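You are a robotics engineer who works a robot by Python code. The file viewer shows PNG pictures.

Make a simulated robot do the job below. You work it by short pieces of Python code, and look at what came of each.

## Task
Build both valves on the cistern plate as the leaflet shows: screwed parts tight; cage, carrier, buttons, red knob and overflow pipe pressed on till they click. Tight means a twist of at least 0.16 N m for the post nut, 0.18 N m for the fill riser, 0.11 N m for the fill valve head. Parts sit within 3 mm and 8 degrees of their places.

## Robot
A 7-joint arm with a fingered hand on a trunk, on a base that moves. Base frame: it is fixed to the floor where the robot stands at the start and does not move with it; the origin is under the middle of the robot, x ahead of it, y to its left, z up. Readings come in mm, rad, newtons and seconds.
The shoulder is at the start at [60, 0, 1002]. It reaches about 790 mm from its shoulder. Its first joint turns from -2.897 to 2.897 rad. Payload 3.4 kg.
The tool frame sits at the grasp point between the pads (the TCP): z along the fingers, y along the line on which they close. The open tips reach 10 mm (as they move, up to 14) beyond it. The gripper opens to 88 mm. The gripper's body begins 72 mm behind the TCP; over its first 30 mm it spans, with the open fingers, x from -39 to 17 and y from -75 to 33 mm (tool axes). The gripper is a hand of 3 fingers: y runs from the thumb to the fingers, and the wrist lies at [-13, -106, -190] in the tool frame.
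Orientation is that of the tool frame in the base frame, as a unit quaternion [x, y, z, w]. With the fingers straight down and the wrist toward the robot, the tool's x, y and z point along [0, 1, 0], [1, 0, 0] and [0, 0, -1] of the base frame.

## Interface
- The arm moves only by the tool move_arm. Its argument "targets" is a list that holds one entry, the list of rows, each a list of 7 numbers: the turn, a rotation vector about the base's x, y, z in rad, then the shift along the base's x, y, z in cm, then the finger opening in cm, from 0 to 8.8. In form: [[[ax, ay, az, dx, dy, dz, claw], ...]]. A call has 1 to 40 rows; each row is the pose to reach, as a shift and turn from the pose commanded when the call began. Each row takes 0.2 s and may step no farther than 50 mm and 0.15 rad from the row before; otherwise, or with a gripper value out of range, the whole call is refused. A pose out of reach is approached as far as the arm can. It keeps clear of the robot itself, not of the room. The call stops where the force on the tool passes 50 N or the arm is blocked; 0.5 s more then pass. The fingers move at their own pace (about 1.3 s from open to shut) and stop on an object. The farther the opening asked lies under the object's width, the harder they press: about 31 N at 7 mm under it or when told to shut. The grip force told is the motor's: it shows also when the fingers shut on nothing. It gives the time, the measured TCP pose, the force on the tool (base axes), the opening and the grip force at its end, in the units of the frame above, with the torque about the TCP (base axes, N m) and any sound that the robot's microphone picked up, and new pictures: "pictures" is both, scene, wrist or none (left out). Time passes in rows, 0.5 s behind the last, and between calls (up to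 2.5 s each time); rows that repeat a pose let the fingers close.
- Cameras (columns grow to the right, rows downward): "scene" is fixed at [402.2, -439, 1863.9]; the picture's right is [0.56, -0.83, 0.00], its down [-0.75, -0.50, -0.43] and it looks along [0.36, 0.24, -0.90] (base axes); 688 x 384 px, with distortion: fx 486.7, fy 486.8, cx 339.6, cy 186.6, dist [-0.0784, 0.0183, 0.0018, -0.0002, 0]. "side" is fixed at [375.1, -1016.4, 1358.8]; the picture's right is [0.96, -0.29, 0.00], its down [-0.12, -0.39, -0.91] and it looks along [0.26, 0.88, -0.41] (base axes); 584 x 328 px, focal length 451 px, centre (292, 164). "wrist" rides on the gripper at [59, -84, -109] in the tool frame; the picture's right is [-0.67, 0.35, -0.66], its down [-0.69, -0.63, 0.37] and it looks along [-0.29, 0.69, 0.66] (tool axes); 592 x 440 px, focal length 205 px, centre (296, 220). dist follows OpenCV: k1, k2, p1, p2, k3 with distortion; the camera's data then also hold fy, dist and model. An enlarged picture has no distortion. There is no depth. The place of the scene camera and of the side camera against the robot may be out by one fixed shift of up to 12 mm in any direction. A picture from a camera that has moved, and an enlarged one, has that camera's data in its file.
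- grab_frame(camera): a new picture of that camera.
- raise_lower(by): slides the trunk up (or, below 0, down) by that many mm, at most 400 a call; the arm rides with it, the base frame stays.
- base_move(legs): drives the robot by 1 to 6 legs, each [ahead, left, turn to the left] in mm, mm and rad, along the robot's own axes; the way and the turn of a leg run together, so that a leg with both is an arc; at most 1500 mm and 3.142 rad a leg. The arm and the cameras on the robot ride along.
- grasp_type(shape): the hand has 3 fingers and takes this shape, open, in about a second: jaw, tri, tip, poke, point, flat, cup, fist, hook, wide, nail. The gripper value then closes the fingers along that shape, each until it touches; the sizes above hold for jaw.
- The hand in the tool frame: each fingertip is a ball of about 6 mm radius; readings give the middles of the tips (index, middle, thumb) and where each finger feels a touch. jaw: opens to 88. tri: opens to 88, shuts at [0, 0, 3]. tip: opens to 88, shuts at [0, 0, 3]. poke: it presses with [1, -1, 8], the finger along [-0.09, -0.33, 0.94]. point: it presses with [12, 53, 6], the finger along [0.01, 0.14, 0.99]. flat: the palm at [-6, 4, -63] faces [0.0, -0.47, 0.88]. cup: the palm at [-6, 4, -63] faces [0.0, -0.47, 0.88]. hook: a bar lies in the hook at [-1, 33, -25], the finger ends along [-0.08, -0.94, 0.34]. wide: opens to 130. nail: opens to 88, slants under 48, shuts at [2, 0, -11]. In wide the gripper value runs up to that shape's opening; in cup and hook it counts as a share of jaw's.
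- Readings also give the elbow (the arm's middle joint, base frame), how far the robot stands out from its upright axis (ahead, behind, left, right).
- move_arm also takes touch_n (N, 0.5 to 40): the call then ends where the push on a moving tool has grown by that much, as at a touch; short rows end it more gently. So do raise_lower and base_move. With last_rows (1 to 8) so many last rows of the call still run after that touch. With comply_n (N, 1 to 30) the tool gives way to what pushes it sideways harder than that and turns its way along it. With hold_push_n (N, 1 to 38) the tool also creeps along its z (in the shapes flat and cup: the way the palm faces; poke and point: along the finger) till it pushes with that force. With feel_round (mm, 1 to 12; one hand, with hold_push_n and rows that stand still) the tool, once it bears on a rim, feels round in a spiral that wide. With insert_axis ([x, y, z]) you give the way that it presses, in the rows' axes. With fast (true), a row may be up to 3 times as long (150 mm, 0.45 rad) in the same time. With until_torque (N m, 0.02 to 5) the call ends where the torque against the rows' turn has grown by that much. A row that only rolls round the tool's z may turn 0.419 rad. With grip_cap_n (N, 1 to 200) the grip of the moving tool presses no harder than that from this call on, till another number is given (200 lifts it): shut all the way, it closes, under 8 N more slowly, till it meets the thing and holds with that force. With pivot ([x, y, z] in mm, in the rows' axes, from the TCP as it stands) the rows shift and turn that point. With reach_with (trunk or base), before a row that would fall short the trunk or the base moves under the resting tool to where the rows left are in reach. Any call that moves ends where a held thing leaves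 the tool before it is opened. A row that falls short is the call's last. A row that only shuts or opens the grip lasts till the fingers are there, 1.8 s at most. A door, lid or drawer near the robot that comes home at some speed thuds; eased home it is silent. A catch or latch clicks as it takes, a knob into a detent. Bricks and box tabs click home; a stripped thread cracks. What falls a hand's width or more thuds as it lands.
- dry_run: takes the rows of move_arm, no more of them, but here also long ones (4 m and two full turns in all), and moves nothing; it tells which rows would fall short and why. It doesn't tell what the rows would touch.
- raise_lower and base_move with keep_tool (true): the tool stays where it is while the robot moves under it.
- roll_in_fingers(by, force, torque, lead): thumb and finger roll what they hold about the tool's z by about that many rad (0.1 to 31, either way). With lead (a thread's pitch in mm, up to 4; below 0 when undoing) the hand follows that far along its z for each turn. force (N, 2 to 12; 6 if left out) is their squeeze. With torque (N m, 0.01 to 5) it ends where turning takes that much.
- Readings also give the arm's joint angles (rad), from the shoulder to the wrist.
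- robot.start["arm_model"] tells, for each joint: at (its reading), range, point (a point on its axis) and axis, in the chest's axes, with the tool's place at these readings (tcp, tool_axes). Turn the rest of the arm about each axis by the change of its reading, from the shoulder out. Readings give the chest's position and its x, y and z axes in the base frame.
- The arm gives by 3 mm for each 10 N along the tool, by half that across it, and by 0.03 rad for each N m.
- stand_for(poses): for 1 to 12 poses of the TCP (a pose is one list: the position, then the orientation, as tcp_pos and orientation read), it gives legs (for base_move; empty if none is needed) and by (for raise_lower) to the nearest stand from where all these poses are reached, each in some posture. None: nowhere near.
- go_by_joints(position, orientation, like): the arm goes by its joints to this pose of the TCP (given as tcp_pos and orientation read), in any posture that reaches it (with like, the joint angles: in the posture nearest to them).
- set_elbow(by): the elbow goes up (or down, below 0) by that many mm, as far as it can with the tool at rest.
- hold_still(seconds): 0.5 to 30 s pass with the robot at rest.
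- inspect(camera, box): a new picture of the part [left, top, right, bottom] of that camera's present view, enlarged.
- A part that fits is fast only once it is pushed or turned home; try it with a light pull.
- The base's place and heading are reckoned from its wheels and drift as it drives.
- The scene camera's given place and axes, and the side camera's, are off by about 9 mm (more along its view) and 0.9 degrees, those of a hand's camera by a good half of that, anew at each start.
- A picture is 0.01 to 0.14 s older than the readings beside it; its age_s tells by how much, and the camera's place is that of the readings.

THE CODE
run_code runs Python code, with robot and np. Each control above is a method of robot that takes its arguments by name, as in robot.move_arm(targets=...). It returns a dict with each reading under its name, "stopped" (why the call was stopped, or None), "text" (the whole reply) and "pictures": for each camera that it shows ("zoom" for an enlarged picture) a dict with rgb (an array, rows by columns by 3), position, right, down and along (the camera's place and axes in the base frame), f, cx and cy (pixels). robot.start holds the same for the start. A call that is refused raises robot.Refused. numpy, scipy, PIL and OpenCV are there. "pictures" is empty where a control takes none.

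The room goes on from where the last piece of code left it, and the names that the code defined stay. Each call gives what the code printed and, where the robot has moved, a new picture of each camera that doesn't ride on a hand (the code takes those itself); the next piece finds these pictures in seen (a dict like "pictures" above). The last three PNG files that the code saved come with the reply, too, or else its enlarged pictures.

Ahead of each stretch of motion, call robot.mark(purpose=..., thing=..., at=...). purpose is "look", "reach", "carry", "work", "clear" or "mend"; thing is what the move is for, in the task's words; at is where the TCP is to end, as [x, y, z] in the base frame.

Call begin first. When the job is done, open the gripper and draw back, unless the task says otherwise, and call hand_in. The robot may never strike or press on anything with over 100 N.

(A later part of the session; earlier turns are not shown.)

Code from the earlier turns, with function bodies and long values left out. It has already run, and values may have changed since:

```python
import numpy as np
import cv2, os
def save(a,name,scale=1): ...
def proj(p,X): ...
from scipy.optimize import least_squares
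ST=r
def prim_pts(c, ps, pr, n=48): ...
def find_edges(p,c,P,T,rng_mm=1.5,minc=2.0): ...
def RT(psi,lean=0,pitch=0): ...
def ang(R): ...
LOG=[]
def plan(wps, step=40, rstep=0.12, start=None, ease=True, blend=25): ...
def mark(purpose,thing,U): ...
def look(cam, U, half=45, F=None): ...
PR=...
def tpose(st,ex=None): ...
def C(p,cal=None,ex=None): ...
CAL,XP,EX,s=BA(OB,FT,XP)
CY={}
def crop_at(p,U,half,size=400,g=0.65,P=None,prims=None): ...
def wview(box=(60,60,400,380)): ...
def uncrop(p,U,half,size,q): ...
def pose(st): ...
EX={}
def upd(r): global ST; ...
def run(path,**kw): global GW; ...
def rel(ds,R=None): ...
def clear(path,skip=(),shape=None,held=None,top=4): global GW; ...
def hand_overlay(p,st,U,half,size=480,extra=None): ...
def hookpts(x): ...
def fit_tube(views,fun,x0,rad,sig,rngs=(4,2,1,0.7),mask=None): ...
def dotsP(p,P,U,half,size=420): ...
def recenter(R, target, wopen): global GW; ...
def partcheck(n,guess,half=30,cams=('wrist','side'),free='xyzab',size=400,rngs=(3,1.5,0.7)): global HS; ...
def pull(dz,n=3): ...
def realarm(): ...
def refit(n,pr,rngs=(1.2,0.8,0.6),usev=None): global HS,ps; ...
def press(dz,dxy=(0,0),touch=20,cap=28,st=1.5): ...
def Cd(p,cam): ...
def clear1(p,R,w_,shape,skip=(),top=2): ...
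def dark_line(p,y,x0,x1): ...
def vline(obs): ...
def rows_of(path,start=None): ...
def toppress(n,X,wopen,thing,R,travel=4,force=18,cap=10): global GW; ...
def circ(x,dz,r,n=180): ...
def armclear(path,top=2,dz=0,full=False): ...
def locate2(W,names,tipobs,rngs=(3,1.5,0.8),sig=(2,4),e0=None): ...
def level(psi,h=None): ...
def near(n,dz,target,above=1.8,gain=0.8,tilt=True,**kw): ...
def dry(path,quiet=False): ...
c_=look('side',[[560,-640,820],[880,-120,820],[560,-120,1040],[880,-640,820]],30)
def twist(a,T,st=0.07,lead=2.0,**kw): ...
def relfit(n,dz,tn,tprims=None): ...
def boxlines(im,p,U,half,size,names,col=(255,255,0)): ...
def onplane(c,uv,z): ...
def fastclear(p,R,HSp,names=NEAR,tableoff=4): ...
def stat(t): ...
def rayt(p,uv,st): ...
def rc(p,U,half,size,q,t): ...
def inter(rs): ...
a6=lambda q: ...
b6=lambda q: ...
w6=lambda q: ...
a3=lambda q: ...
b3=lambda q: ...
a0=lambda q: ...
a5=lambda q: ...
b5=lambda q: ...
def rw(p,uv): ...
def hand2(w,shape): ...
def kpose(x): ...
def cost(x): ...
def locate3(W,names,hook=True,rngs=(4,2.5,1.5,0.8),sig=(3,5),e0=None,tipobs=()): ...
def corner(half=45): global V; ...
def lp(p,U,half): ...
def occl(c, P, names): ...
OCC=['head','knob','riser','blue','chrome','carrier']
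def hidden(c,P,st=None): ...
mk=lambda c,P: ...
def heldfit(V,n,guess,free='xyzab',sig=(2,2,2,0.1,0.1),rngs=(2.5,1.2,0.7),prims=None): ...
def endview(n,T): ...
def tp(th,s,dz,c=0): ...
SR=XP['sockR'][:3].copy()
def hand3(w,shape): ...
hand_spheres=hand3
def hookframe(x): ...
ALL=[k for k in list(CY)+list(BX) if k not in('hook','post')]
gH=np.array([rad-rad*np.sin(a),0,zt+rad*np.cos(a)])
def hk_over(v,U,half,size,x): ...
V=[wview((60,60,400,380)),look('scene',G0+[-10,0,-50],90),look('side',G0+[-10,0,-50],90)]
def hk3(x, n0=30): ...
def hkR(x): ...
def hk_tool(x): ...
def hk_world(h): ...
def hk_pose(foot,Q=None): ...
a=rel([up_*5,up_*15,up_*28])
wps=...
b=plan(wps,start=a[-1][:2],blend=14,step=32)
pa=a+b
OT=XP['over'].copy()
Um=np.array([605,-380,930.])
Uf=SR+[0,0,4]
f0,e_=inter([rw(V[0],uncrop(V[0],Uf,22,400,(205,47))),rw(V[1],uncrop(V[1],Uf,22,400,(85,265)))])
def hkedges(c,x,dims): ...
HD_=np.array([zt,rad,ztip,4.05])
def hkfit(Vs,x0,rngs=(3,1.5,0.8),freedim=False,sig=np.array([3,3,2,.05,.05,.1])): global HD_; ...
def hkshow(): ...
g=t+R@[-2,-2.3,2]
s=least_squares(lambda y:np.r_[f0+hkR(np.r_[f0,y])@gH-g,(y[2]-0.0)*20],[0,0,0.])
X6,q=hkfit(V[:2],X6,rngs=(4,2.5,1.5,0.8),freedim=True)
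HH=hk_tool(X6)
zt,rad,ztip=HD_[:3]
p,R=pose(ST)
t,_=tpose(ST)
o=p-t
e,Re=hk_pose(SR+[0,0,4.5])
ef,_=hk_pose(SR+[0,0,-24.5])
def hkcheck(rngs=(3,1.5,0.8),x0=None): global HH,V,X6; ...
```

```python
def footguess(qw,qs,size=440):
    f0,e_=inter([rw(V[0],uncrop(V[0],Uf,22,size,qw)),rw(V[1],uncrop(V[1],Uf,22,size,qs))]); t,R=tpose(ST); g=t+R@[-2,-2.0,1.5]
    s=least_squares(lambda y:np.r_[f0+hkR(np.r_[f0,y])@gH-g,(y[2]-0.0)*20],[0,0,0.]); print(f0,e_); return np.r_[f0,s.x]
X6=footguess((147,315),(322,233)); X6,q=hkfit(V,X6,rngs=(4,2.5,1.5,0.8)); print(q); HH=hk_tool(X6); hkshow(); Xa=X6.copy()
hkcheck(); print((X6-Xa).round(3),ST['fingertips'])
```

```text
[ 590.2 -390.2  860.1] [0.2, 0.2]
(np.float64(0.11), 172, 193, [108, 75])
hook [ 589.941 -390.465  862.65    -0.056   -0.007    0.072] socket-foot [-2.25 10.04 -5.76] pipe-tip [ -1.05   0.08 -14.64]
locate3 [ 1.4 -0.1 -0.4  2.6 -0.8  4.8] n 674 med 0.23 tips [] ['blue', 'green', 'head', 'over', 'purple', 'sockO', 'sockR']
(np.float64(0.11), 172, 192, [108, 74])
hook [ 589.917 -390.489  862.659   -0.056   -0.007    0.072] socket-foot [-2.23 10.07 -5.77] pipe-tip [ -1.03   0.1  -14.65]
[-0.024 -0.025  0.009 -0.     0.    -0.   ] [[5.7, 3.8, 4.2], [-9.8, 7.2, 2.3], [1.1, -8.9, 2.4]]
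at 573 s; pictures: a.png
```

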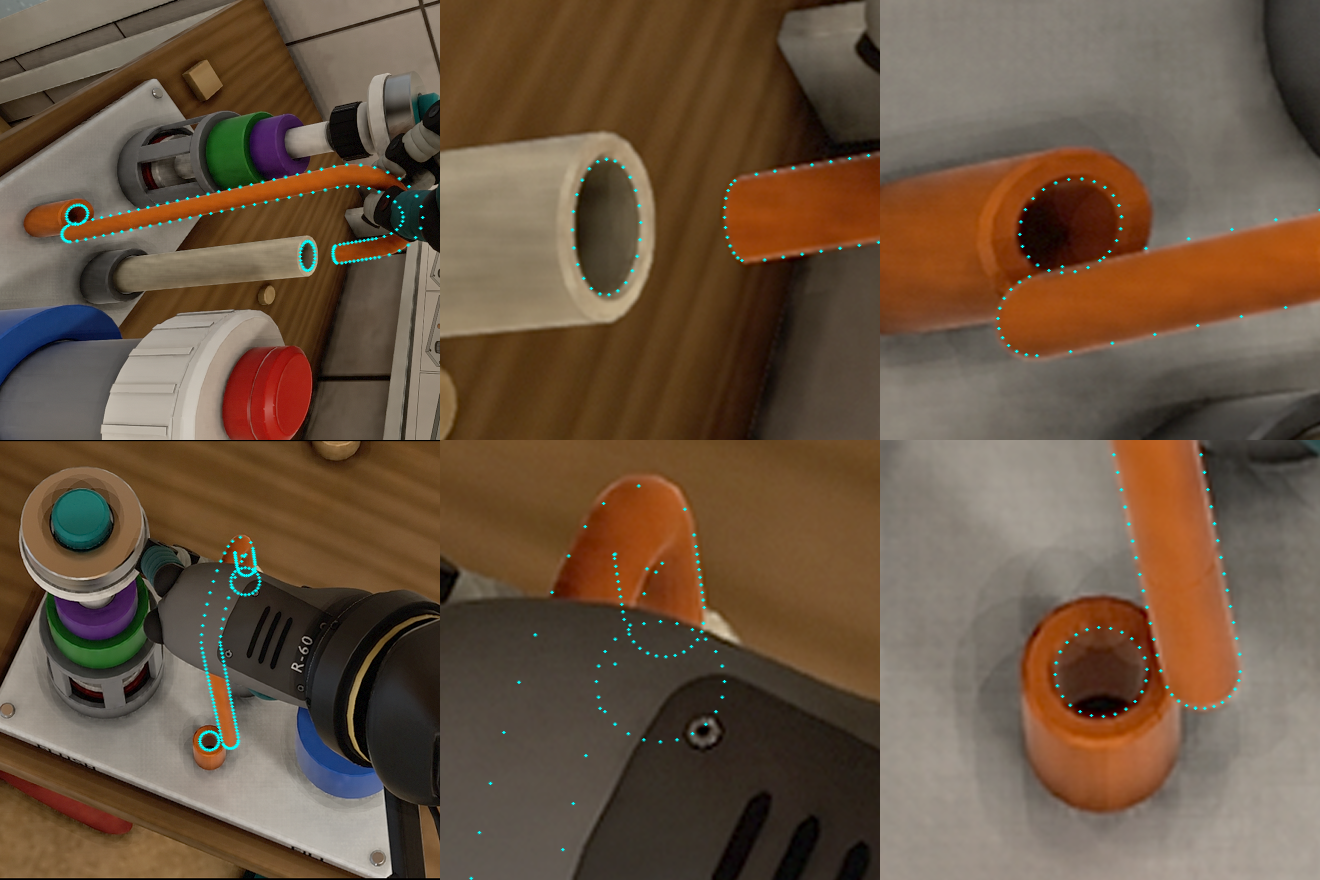

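```python
for i in range(2):
    r=upd(robot.hold_still(seconds=1.0)); print(ST['fingertips']); hkcheck(rngs=(5,3,1.5,0.8))
```

```text
t 573.7 p [ 600.7 -378.5 1014.4] rd [0.3 1.2 0.6] ang [ 86.2 -25.2 -17.4] F [-0.  -0.2 -0.3] T [ 0.01 -0.01  0.01] w 0.7 g 8.3 q [-1.67 -0.83 -0.94  2.05 -0.2   0.71 -1.05] touch: [[4.1, 2.6, 0.9], [-8.2, 3.0, 3.2], [0.4, -5.1, 1.2]]
[[5.7, 3.8, 4.2], [-9.8, 7.2, 2.3], [1.1, -8.9, 2.4]]
locate3 [ 1.4 -0.1 -0.3  2.7 -0.6  4.1] n 667 med 0.24 tips [] ['blue', 'green', 'head', 'over', 'purple', 'sockO', 'sockR']
(np.float64(0.1), 178, 193, [108, 75])
hook [ 589.39  -390.109  862.387   -0.056   -0.007    0.072] socket-foot [-1.7   9.69 -5.49] pipe-tip [ -0.56  -0.27 -14.36]
t 574.7 p [ 600.7 -378.5 1014.4] rd [0.3 1.2 0.6] ang [ 86.2 -25.2 -17.4] F [0.1 0.2 0.1] T [-0.   -0.01  0.  ] w 1.1 g 8.6 q [-1.67 -0.83 -0.94  2.05 -0.2   0.71 -1.05] touch: [[5.3, 2.5, -0.4], [-9.0, 3.2, 3.4], [-0.3, -4.9, 0.7]]
[[5.7, 3.8, 4.2], [-9.8, 7.2, 2.3], [1.1, -8.9, 2.4]]
locate3 [ 1.5 -0.1 -0.3  2.6 -0.4  3.6] n 672 med 0.25 tips [] ['blue', 'green', 'head', 'over', 'purple', 'sockO', 'sockR']
(np.float64(0.1), 173, 192, [108, 74])
hook [ 589.292 -390.125  862.437   -0.056   -0.006    0.07 ] socket-foot [-1.6   9.7  -5.54] pipe-tip [ -0.52  -0.2  -14.39]
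at 575 s; pictures: scene, side, a.png
```

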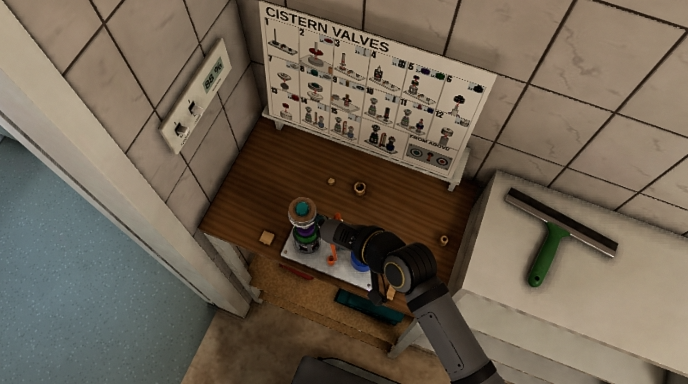

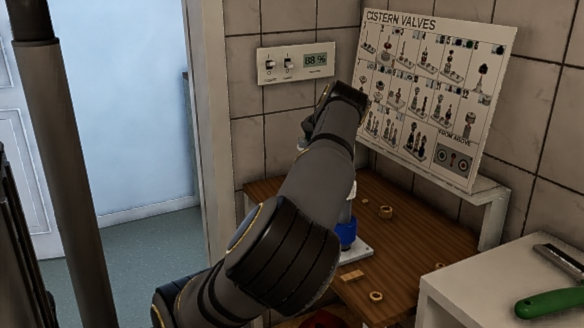

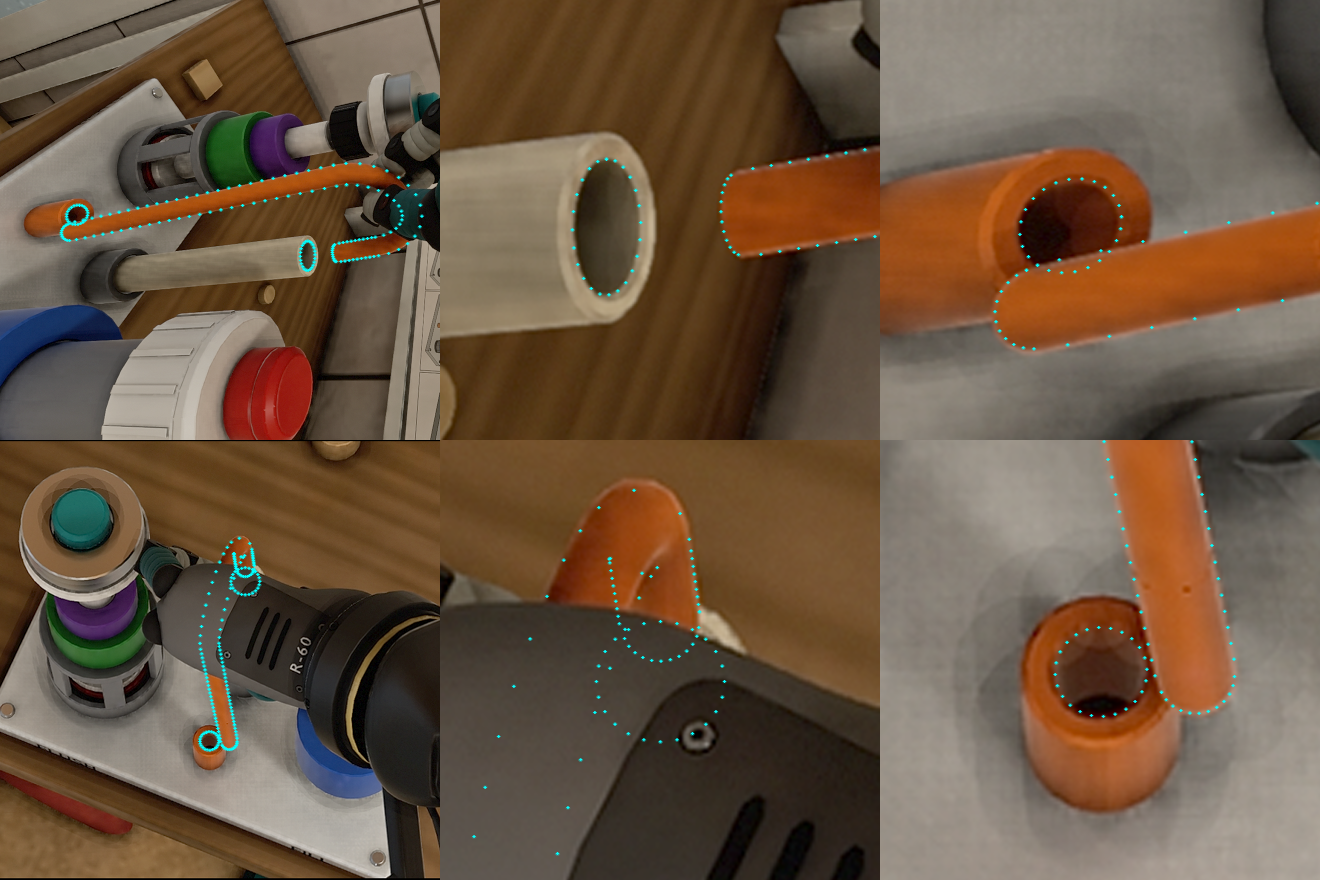

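```python
p,R=pose(ST); t,_=tpose(ST); o=p-t
e,Re=hk_pose(SR+[0,0,3.5]); print(ang(Re),(e-t).round(1))
run(plan([(e+o,Re)],step=4,rstep=0.025,ease=False)); print(ST['fingertips'])
hkcheck(rngs=(5,3,1.5,0.8))
```

```text
[ 80.5 -24.6 -21. ] [-0.5  0.1 -1.7]
t 576.0 p [ 601.  -378.3 1012.6] rd [ 0.5  0.5 -0.8] ang [ 80.1 -24.4 -21.5] F [ 0.3 -0.8  0.3] T [-0.02 -0.01 -0.01] w 1.4 g 8.6 q [-1.6  -0.84 -0.9   2.12 -0.19  0.6  -0.99] touch: [[5.4, 1.9, 0.2], [-9.5, 3.5, 3.2], [-1.2, -5.1, 0.3]] joints allow a turn about the tool's z of: [0.873, -2.793]
   miss [ 0.8  0.2 -0. ]
[[5.7, 3.8, 4.2], [-9.8, 7.2, 2.3], [0.3, -9.1, 1.2]]
locate3 [ 0.9 -0.5 -0.5  1.4 -2.3  4.3] n 646 med 0.21 tips [] ['blue', 'green', 'head', 'over', 'purple', 'sockO', 'sockR']
(np.float64(0.09), 174, 195, [108, 77])
hook [ 586.833 -381.381  860.487   -0.009    0.009   -0.021] socket-foot [ 0.86  0.96 -3.59] pipe-tip [  0.1    0.67 -12.1 ]
at 576 s; pictures: scene, side, a.png
```

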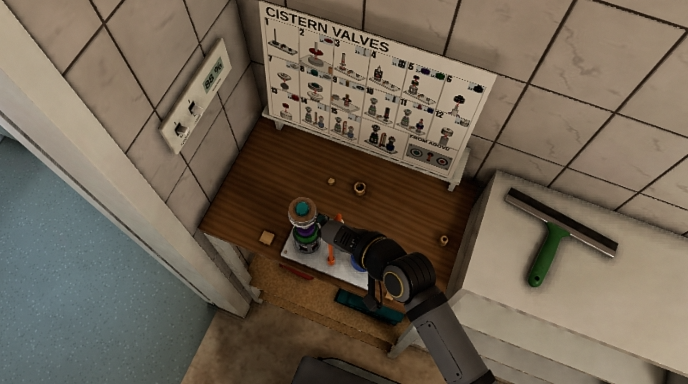

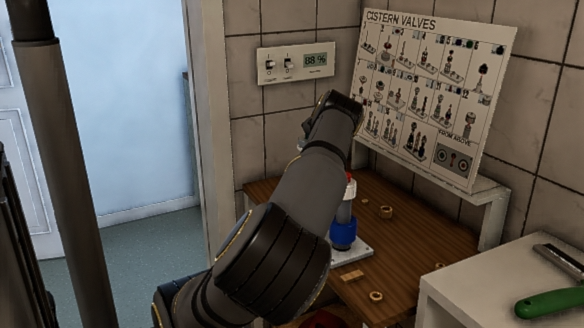

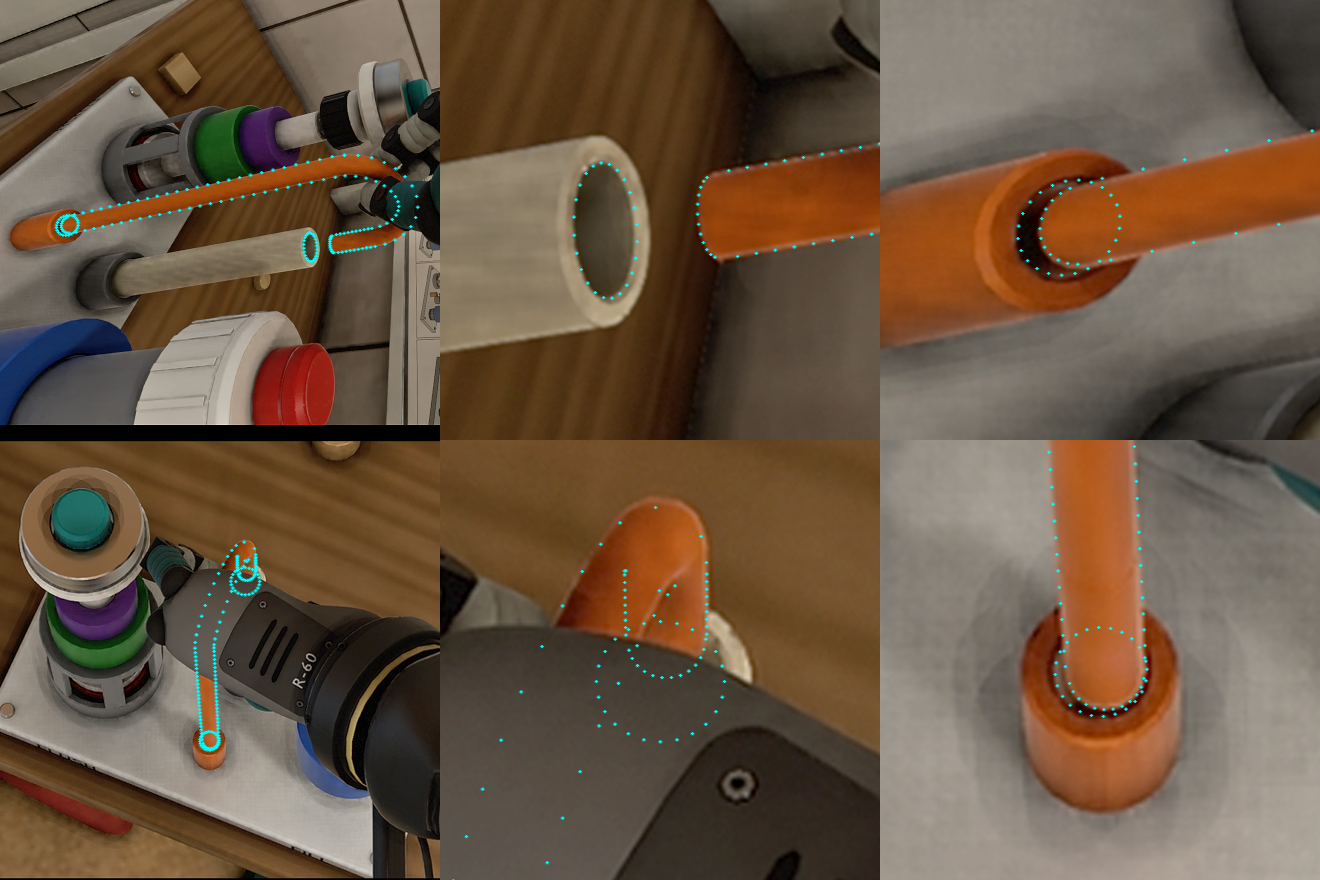

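```python
run(rel([(0.5,0.4,-1.0),(0.8,0.7,-2.2)])); print(ST['fingertips'])
hkcheck(rngs=(3,1.5,0.8))
```

```text
t 576.6 p [ 601.8 -378.3 1011. ] rd [-0.9  1.1  0.6] ang [ 80.1 -24.5 -21.5] F [-0.8 -0.3  0.8] T [ 0.02 -0.   -0.02] w 1.4 g 9.0 q [-1.6  -0.84 -0.91  2.13 -0.19  0.6  -1.  ] touch: [[4.7, 2.3, 0.1], [-9.2, 2.9, 3.9], [-0.5, -4.9, 0.8]] joints allow a turn about the tool's z of: [0.873, -2.793]
   miss [-0.1 -0.7  0.6]
[[5.7, 3.8, 4.2], [-9.8, 7.2, 2.3], [0.3, -9.1, 1.2]]
locate3 [ 0.3 -0.5 -0.5  3.3 -2.   4.8] n 639 med 0.21 tips [] ['blue', 'green', 'head', 'over', 'purple', 'sockO', 'sockR']
(np.float64(0.1), 184, 197, [108, 79])
hook [ 587.029 -381.347  858.883   -0.009    0.009   -0.022] socket-foot [ 0.66  0.92 -1.99] pipe-tip [ -0.07   0.62 -10.51]
at 577 s; pictures: scene, side, a.png
```

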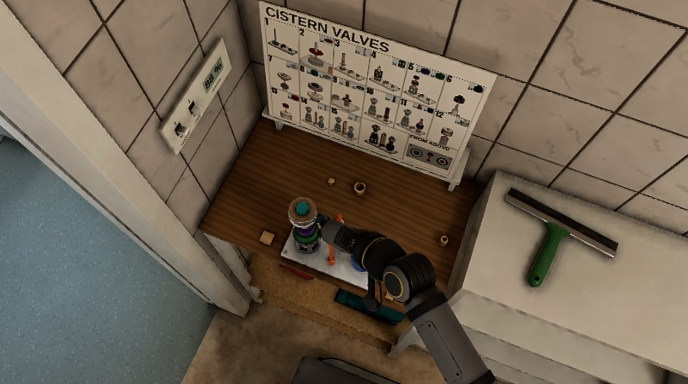

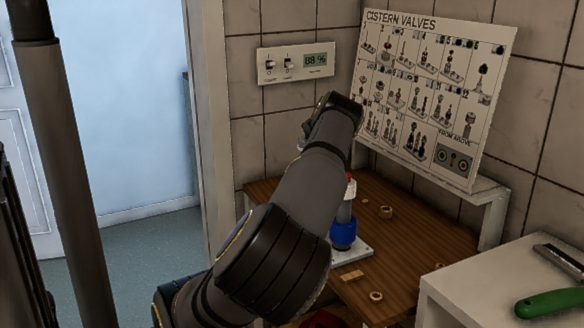

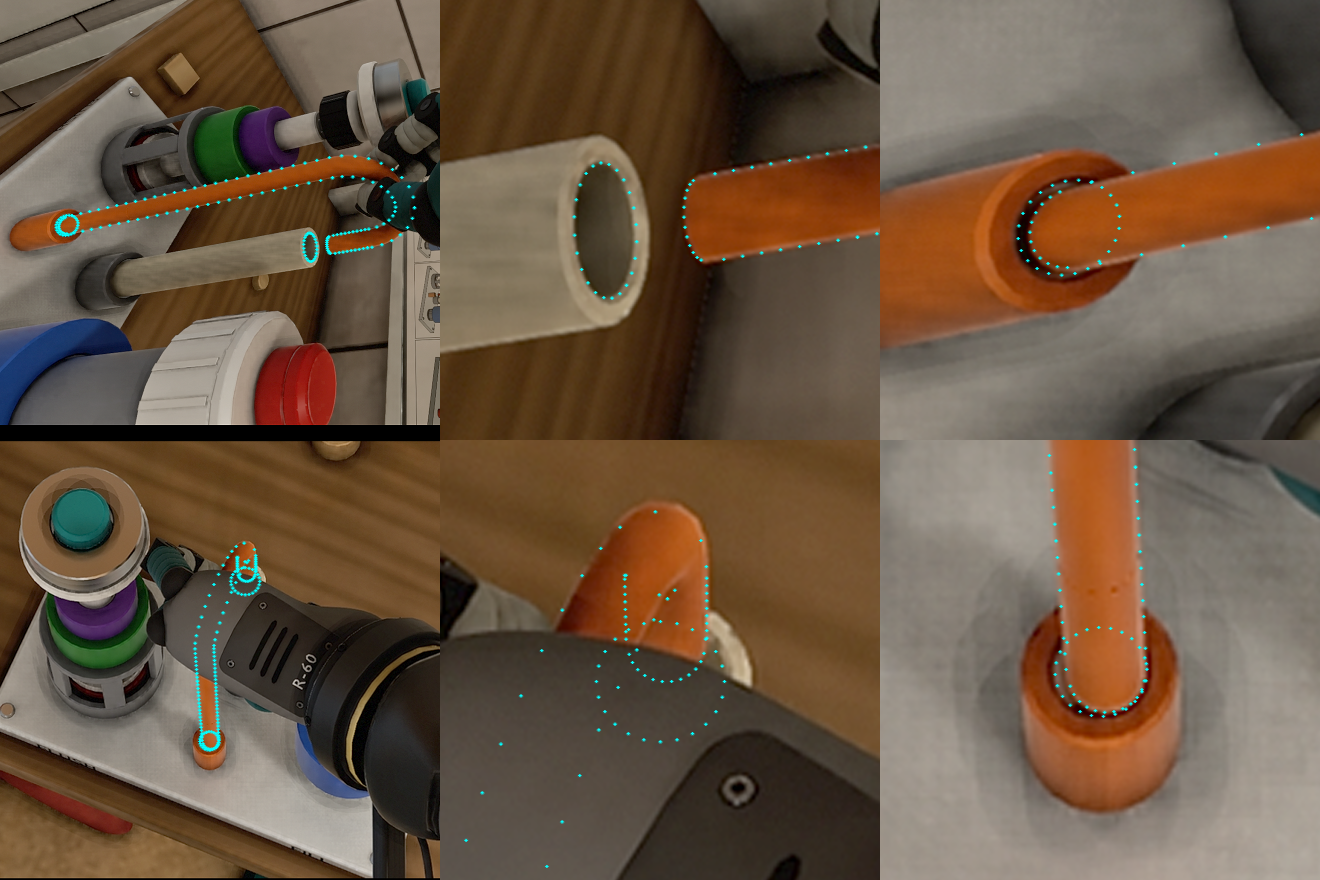

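```python
d=np.array([0.45,0.65,0])
pa=rel([d*0.7+[0,0,-0.3],d+[0,0,-1.0]]+[d+[0,0,-z] for z in (2,3,4.2,5.6,7)])
r=run(pa,touch_n=2.2); print(ST['fingertips'])
hkcheck(rngs=(3,1.5,0.8))
```

```text
t 578.4 p [ 601.8 -377.4 1004.6] rd [-0.5  1.8 -1.3] ang [ 80.1 -24.4 -21.6] F [-0.1 -0.4  0.3] T [-0.01  0.01 -0.01] w 1.3 g 8.4 q [-1.6  -0.85 -0.92  2.14 -0.19  0.58 -1.  ] touch: [[4.7, 1.8, 0.9], [-8.8, 2.1, 2.9], [-0.3, -4.3, 0.4]] joints allow a turn about the tool's z of: [0.873, -2.793]
   miss [-0.4  0.3  0.6]
[[5.7, 3.8, 4.2], [-9.8, 7.2, 2.3], [0.3, -9.1, 1.2]]
locate3 [ 0.9 -0.8 -1.1 -0.  -2.1  4.1] n 627 med 0.22 tips [] ['blue', 'green', 'head', 'over', 'purple', 'sockO', 'sockR']
(np.float64(0.13), 158, 192, [105, 77])
hook [ 587.746 -380.484  851.805   -0.006    0.007   -0.02 ] socket-foot [-0.05  0.06  5.09] pipe-tip [-0.6   0.04 -3.51]
at 578 s; pictures: scene, side, a.png
```

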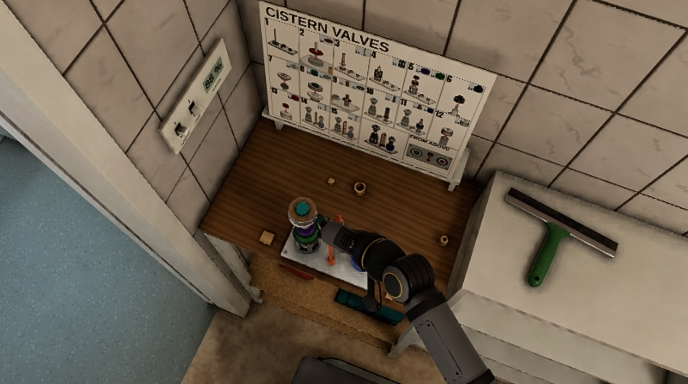

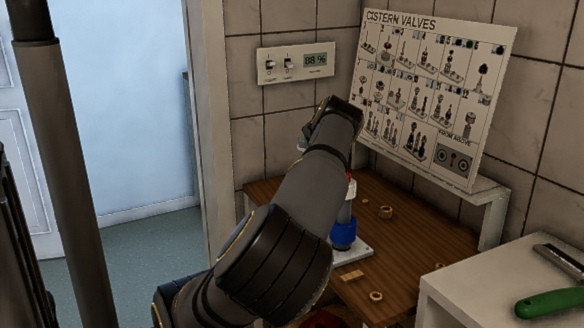

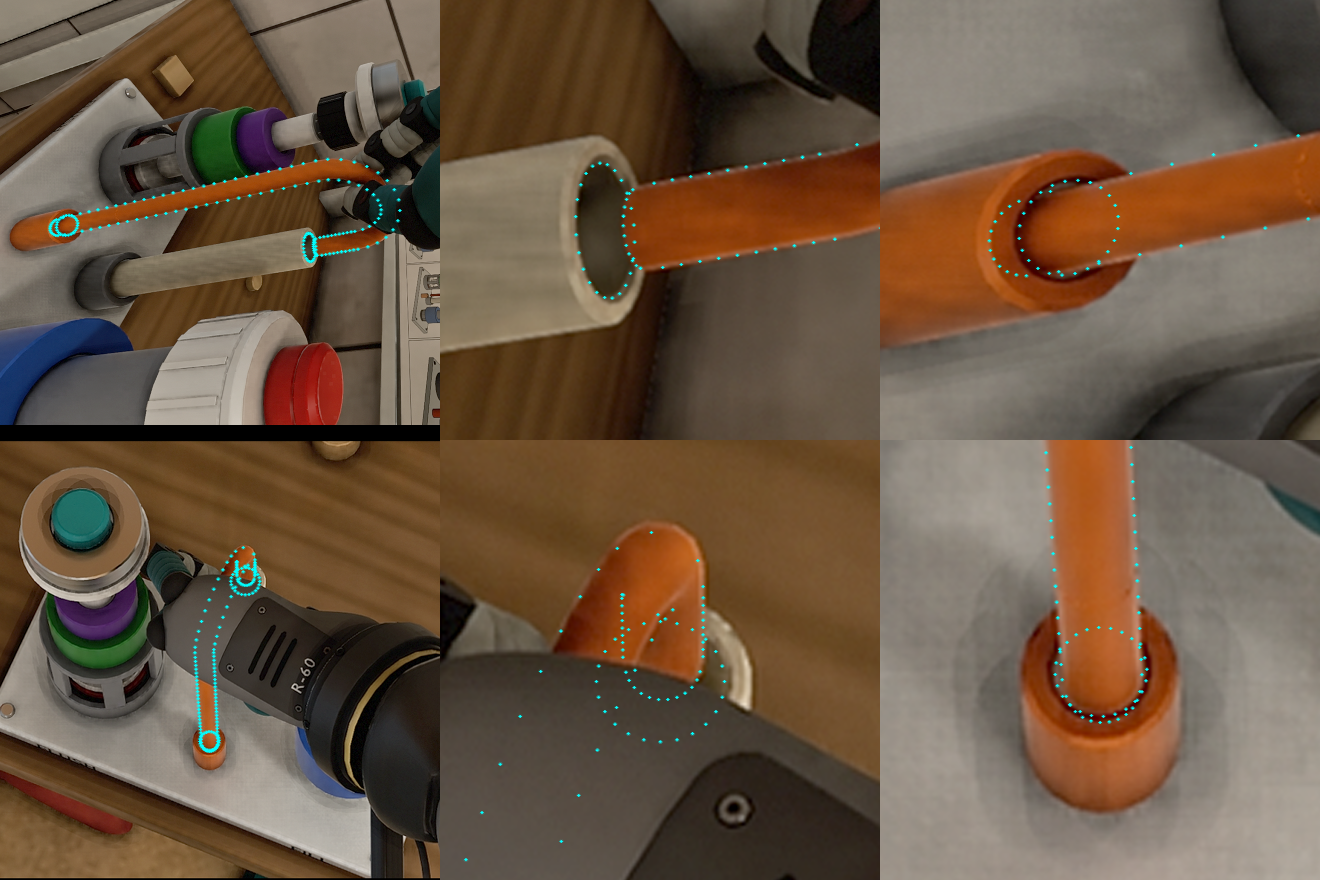

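```python
d=np.array([-0.2,0,0])
pa=rel([d+[0,0,-z] for z in (1.5,3.2,5,8,11,14,16.5,18.2,19.6,21,22.3)]); print(clear(pa,top=3))
r=run(pa,touch_n=3); print(ST['fingertips'],r['text'][-120:])
hkcheck(rngs=(2.5,1.5,0.8))
```

```text
[(12.1, 'carrier', 'mid', 10), (13.3, 'chrome', 'mid', 10), (21.0, 'head', 'thumb', 10)]
t 581.2 p [ 601.9 -377.1  981.4] rd [ 0.4  1.2 -1.1] ang [ 80.  -24.4 -21.6] F [ 0.   0.2 -0.3] T [0.03 0.04 0.01] w 0.1 g 5.6 q [-1.61 -0.86 -0.97  2.21 -0.2   0.52 -1.03] touch: [[3.8, 1.3, -13.2], -, -] joints allow a turn about the tool's z of: [1.047, -2.967]
   miss [ 0.3  0.3 -0.9]
[[5.2, 1.8, 2.6], [-9.5, 3.3, 2.4], [-1.2, -3.6, 1.3]] ition: [332.3, -524.1, 911.1]
chest axes: [[0.9777, 0.2099, 0.0005], [-0.2099, 0.9777, -0.0003], [-0.0006, 0.0002, 1.0]]
locate3 [ 0.8 -0.8 -1.5  0.9 -1.9  5.7] n 647 med 0.23 tips [] ['blue', 'green', 'head', 'over', 'purple', 'sockO', 'sockR']
(np.float64(0.27), 106, 165, [83, 72])
hook [ 585.766 -381.291  829.051   -0.021    0.032   -0.003] socket-foot [ 1.93  0.87 27.84] pipe-tip [-1.43 -1.57 20.46]
at 581 s; pictures: scene, side, a.png
```

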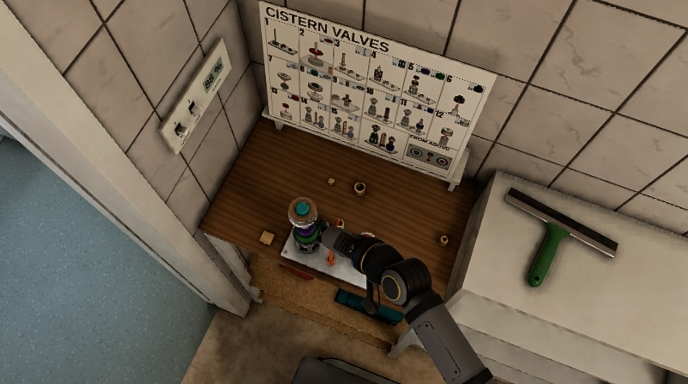

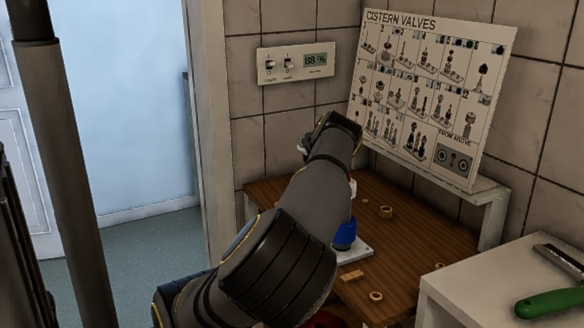

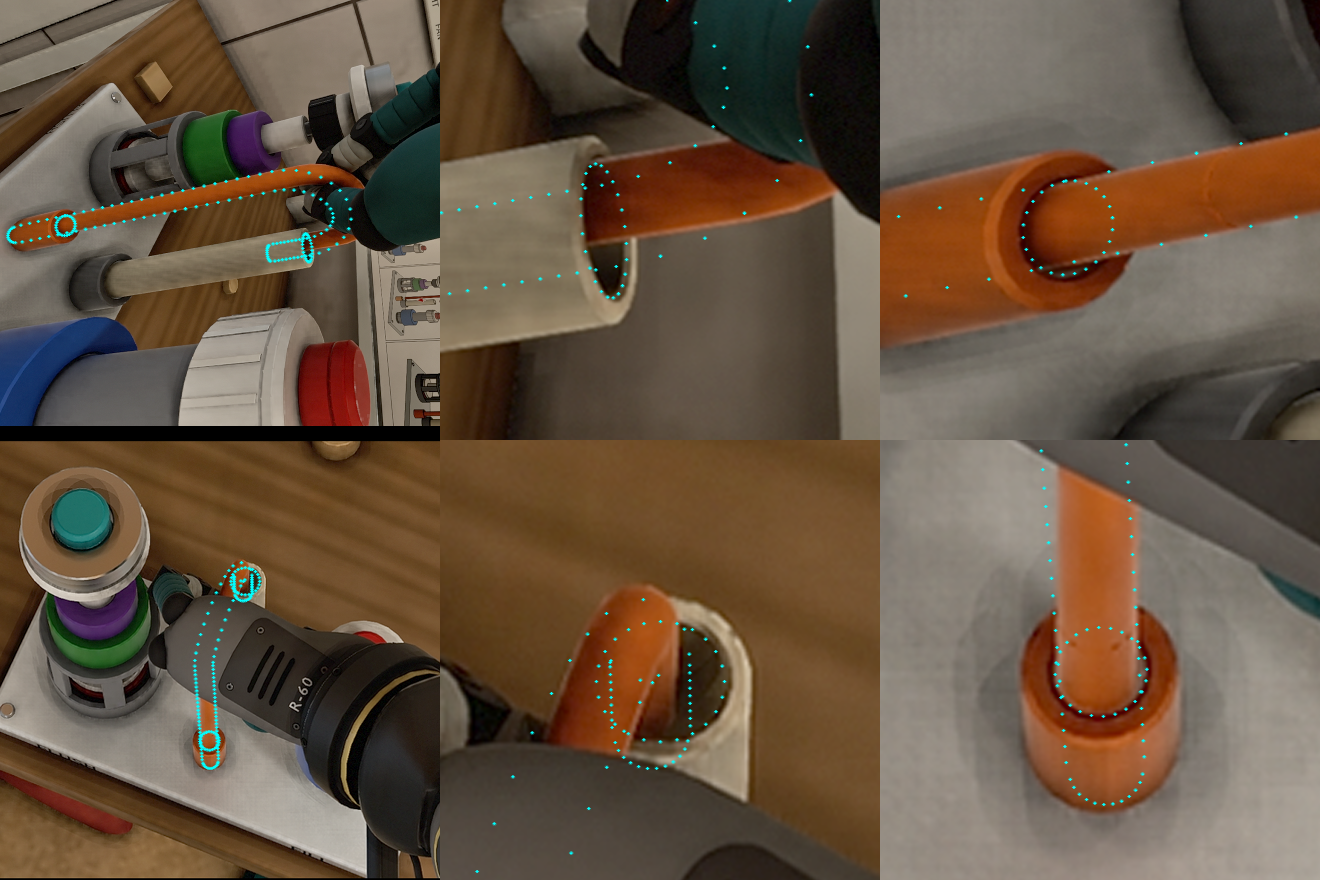

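```python
def seamz(v,q,axy,U=Uf,half=22,size=440):
    o_,d_=rw(v,uncrop(v,U,half,size,q)); a=d_[:2]@d_[:2]; b=2*(o_[:2]-axy)@d_[:2]; c=((o_[:2]-axy)**2).sum()-16; s=(-b-np.sqrt(b*b-4*a*c))/2/a; return (o_+s*d_)[2]
print('before: seam above foot',seamz(V[1],(218,152),np.array([587.35,-381.05]))-858.88,'now scene',seamz(V[1],(215,206),SR[:2]),'wrist',seamz(V[0],(327,197),SR[:2]))
for z0_ in (832.4,836,840):
    x,q=hkfit(V,np.r_[SR[:2],z0_,0,0,0.02],rngs=(2.5,1.5,0.8),sig=np.array([.5,.5,3,.02,.02,.05])); print(x.round(3),q)
X6=x
W=V[0]; U=np.array([608,-380,975.]); save(np.hstack([hk_over(W,U,45,700,hk3(np.r_[SR[:2],832.4,0,0,0],0)),crop_at(W,SR+[0,0,8],20,700,g=0.8)]),'a.png')
```

```text
before: seam above foot 40.46678744902317 now scene 879.2960029731736 wrist 878.6556403257493
[ 585.913 -380.988  833.487   -0.005    0.019    0.031] (np.float64(0.2), 119, 168, [74, 84])
[ 587.937 -379.585  835.45     0.02    -0.01     0.074] (np.float64(0.15), 116, 163, [72, 81])
[ 587.944 -379.451  842.541    0.031   -0.018    0.092] (np.float64(0.14), 131, 165, [76, 79])
at 581 s; pictures: a.png
```

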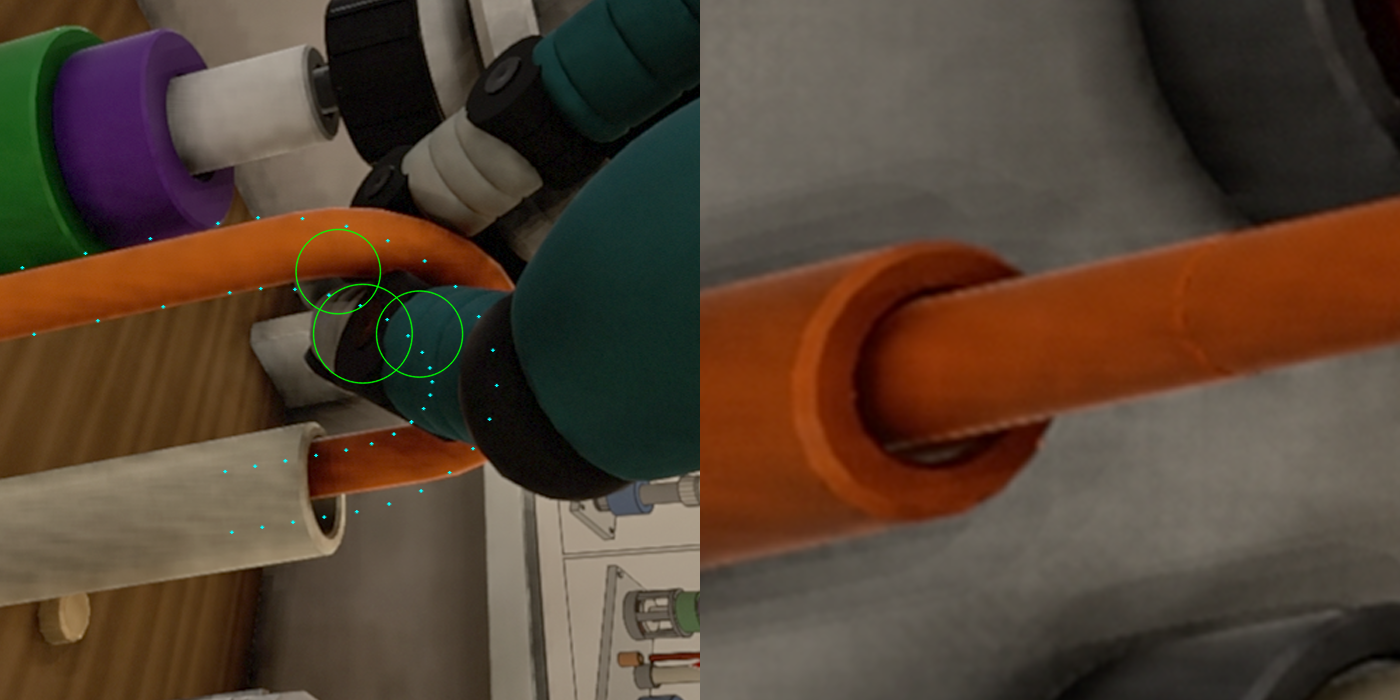

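```python
print('seam in cup',(lambda o_,d_:[(o_+d_*s)[2]-820.3 for s in [((np.array([726.7,-594.9])-o_[:2])@d_[:2])/(d_[:2]@d_[:2])-4/np.linalg.norm(d_[:2])]])(*rw(c_,np.array([975,779])*1773/1400)))
p,R=pose(ST); mark('clear','hook tube',p-R@[0,0,40]); print(clear([(p,R,18)],top=3))
r=run([(p,R,9),(p,R,18),(p,R,18)])
V=[wview((0,40,400,400)),look('scene',Um,100)]; locate3(V[0],['blue','head','sockR','sockO','purple','green','over'],hook=False,e0=EX[LOG[-2]['clock']],sig=(1.5,4))
X6,q=hkfit(V,np.r_[SR[:2],833,0,0,0.0],rngs=(3,1.5,0.8),sig=np.array([.5,.5,3,.02,.02,.05])); print(q); hkshow()
W=V[0]; save(np.hstack([hk_over(W,U,45,700,hk3(X6,0)),crop_at(W,SR+[0,0,8],20,700,g=0.8)]),'b.png')
```

```text
seam in cup [np.float64(39.80408404498144)]
[(7.4, 'carrier', 'midtip', 0), (9.5, 'chrome', 'mid', 0), (17.1, 'head', 'thumb', 0)]
t 583.0 p [ 601.9 -377.1  981.5] rd [ 0.4  1.3 -1. ] ang [ 80.  -24.4 -21.6] F [ 0.  -0.1  0. ] T [0.02 0.01 0.  ] w 18.9 g 0.0 q [-1.61 -0.86 -0.97  2.21 -0.2   0.52 -1.03] joints allow a turn about the tool's z of: [1.047, -2.967]
   miss [ 0.  -0.   0.1]
locate3 [ 0.8 -0.7 -1.4 -0.2 -1.7  5.6] n 600 med 0.23 tips [] ['blue', 'green', 'head', 'over', 'purple', 'sockO', 'sockR']
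(np.float64(0.21), 122, 156, [74, 72])
hook [ 588.696 -379.633  832.692    0.       0.002   -0.03 ] socket-foot [-1.   -0.79 24.2 ] pipe-tip [-0.95  0.33 15.37]
at 583 s; pictures: scene, side, a.png, b.png
```

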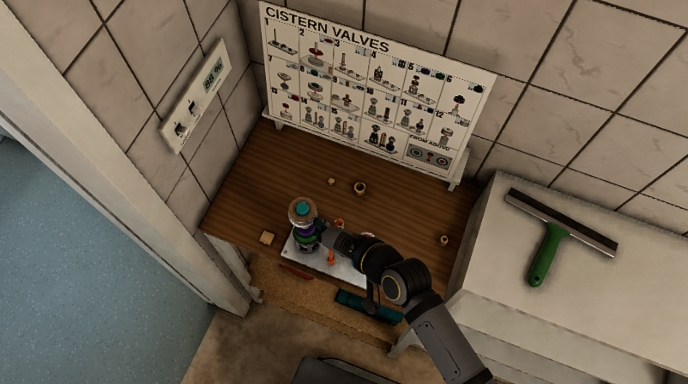

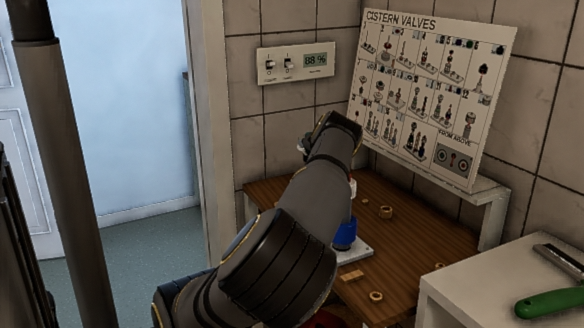

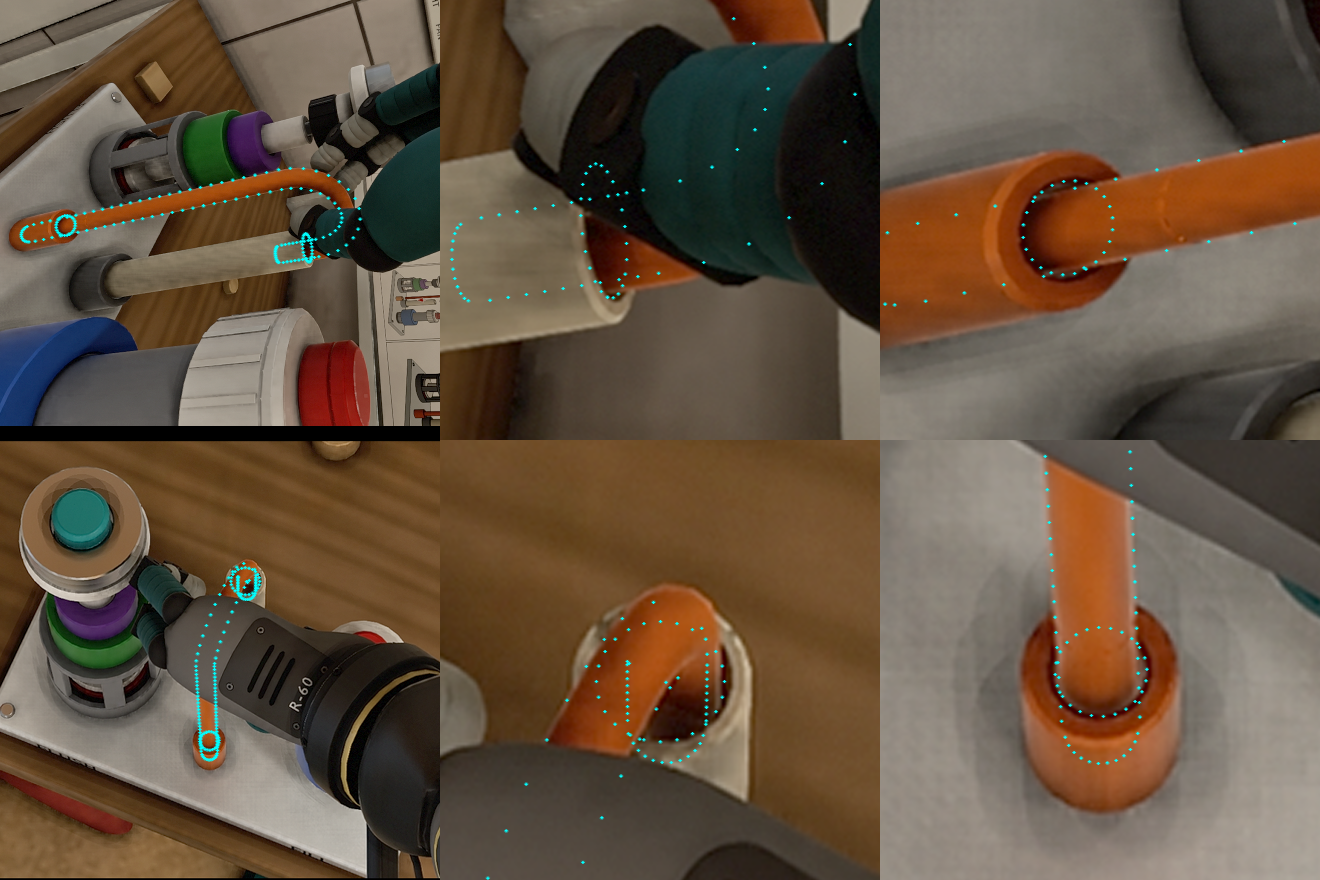

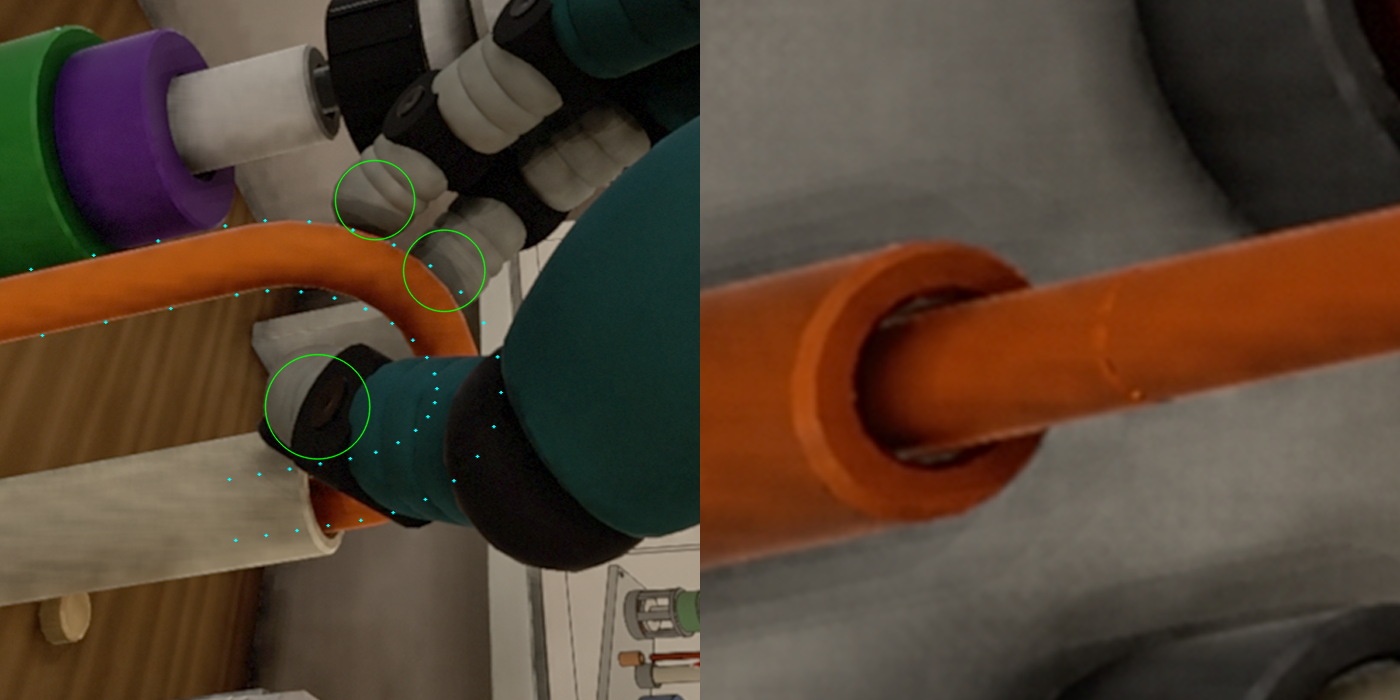

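```python
CY['hook']=[(P_[0],P_[1],4.1,P_[2]-4.1,P_[2]+4.1) for P_ in hk3(np.r_[SR[:2],832.5,0,0,-0.03],0)]
p,R=pose(ST); e=np.array([545,-470,1095.]); mark('clear','hook tube',e)
a=[(p-R@[0,0,z],R,18) for z in (5,14,26)]; GW=18
pa=a+plan([(p-R@[0,0,52],R,30),(e,RT(45,-10,10),84)],start=a[-1][:2],step=36,blend=14)
print(clear(pa,top=5),len(pa),armclear(pa))
if dry(pa): run(pa)
Uv=np.array([611,-380,930.]); Fd=look('side',Uv,135); Fs=look('scene',Uv,135)
save(np.hstack([crop_at(v,Uv,130,850) for v in (Fd,Fs)]),'a.png')
```

```text
[(1.5, 'hook', 'thumbtip', 0), (8.0, 'carrier', 'midtip', 0), (10.1, 'chrome', 'mid', 0), (17.5, 'head', 'thumbtip', 0), (21.8, 'over', 'thumbtip', 0)] 12 ([(134, 'knob', 0), (139, 'head', 0)], array([-0.93, -0.74, -0.33,  1.92, -0.22,  1.09, -0.25]), 'elbow', array([ 201., -709., 1125.]), np.float64(0.0))
dry: every row is in reach
t 586.4 p [ 543.1 -471.  1095.5] rd [ 1.6  1.  -0.8] ang [ 45.3 -10.1 -10. ] F [-0.3 -0.6 -0.3] T [ 0.03 -0.01 -0.02] w 83.9 g 0.1 q [-0.92 -0.74 -0.33  1.93 -0.21  1.08 -0.27] joints allow a turn about the tool's z of: [0.175, -1.745]
   miss [-1.9 -1.   0.5]
at 586 s; pictures: scene, side, a.png
```

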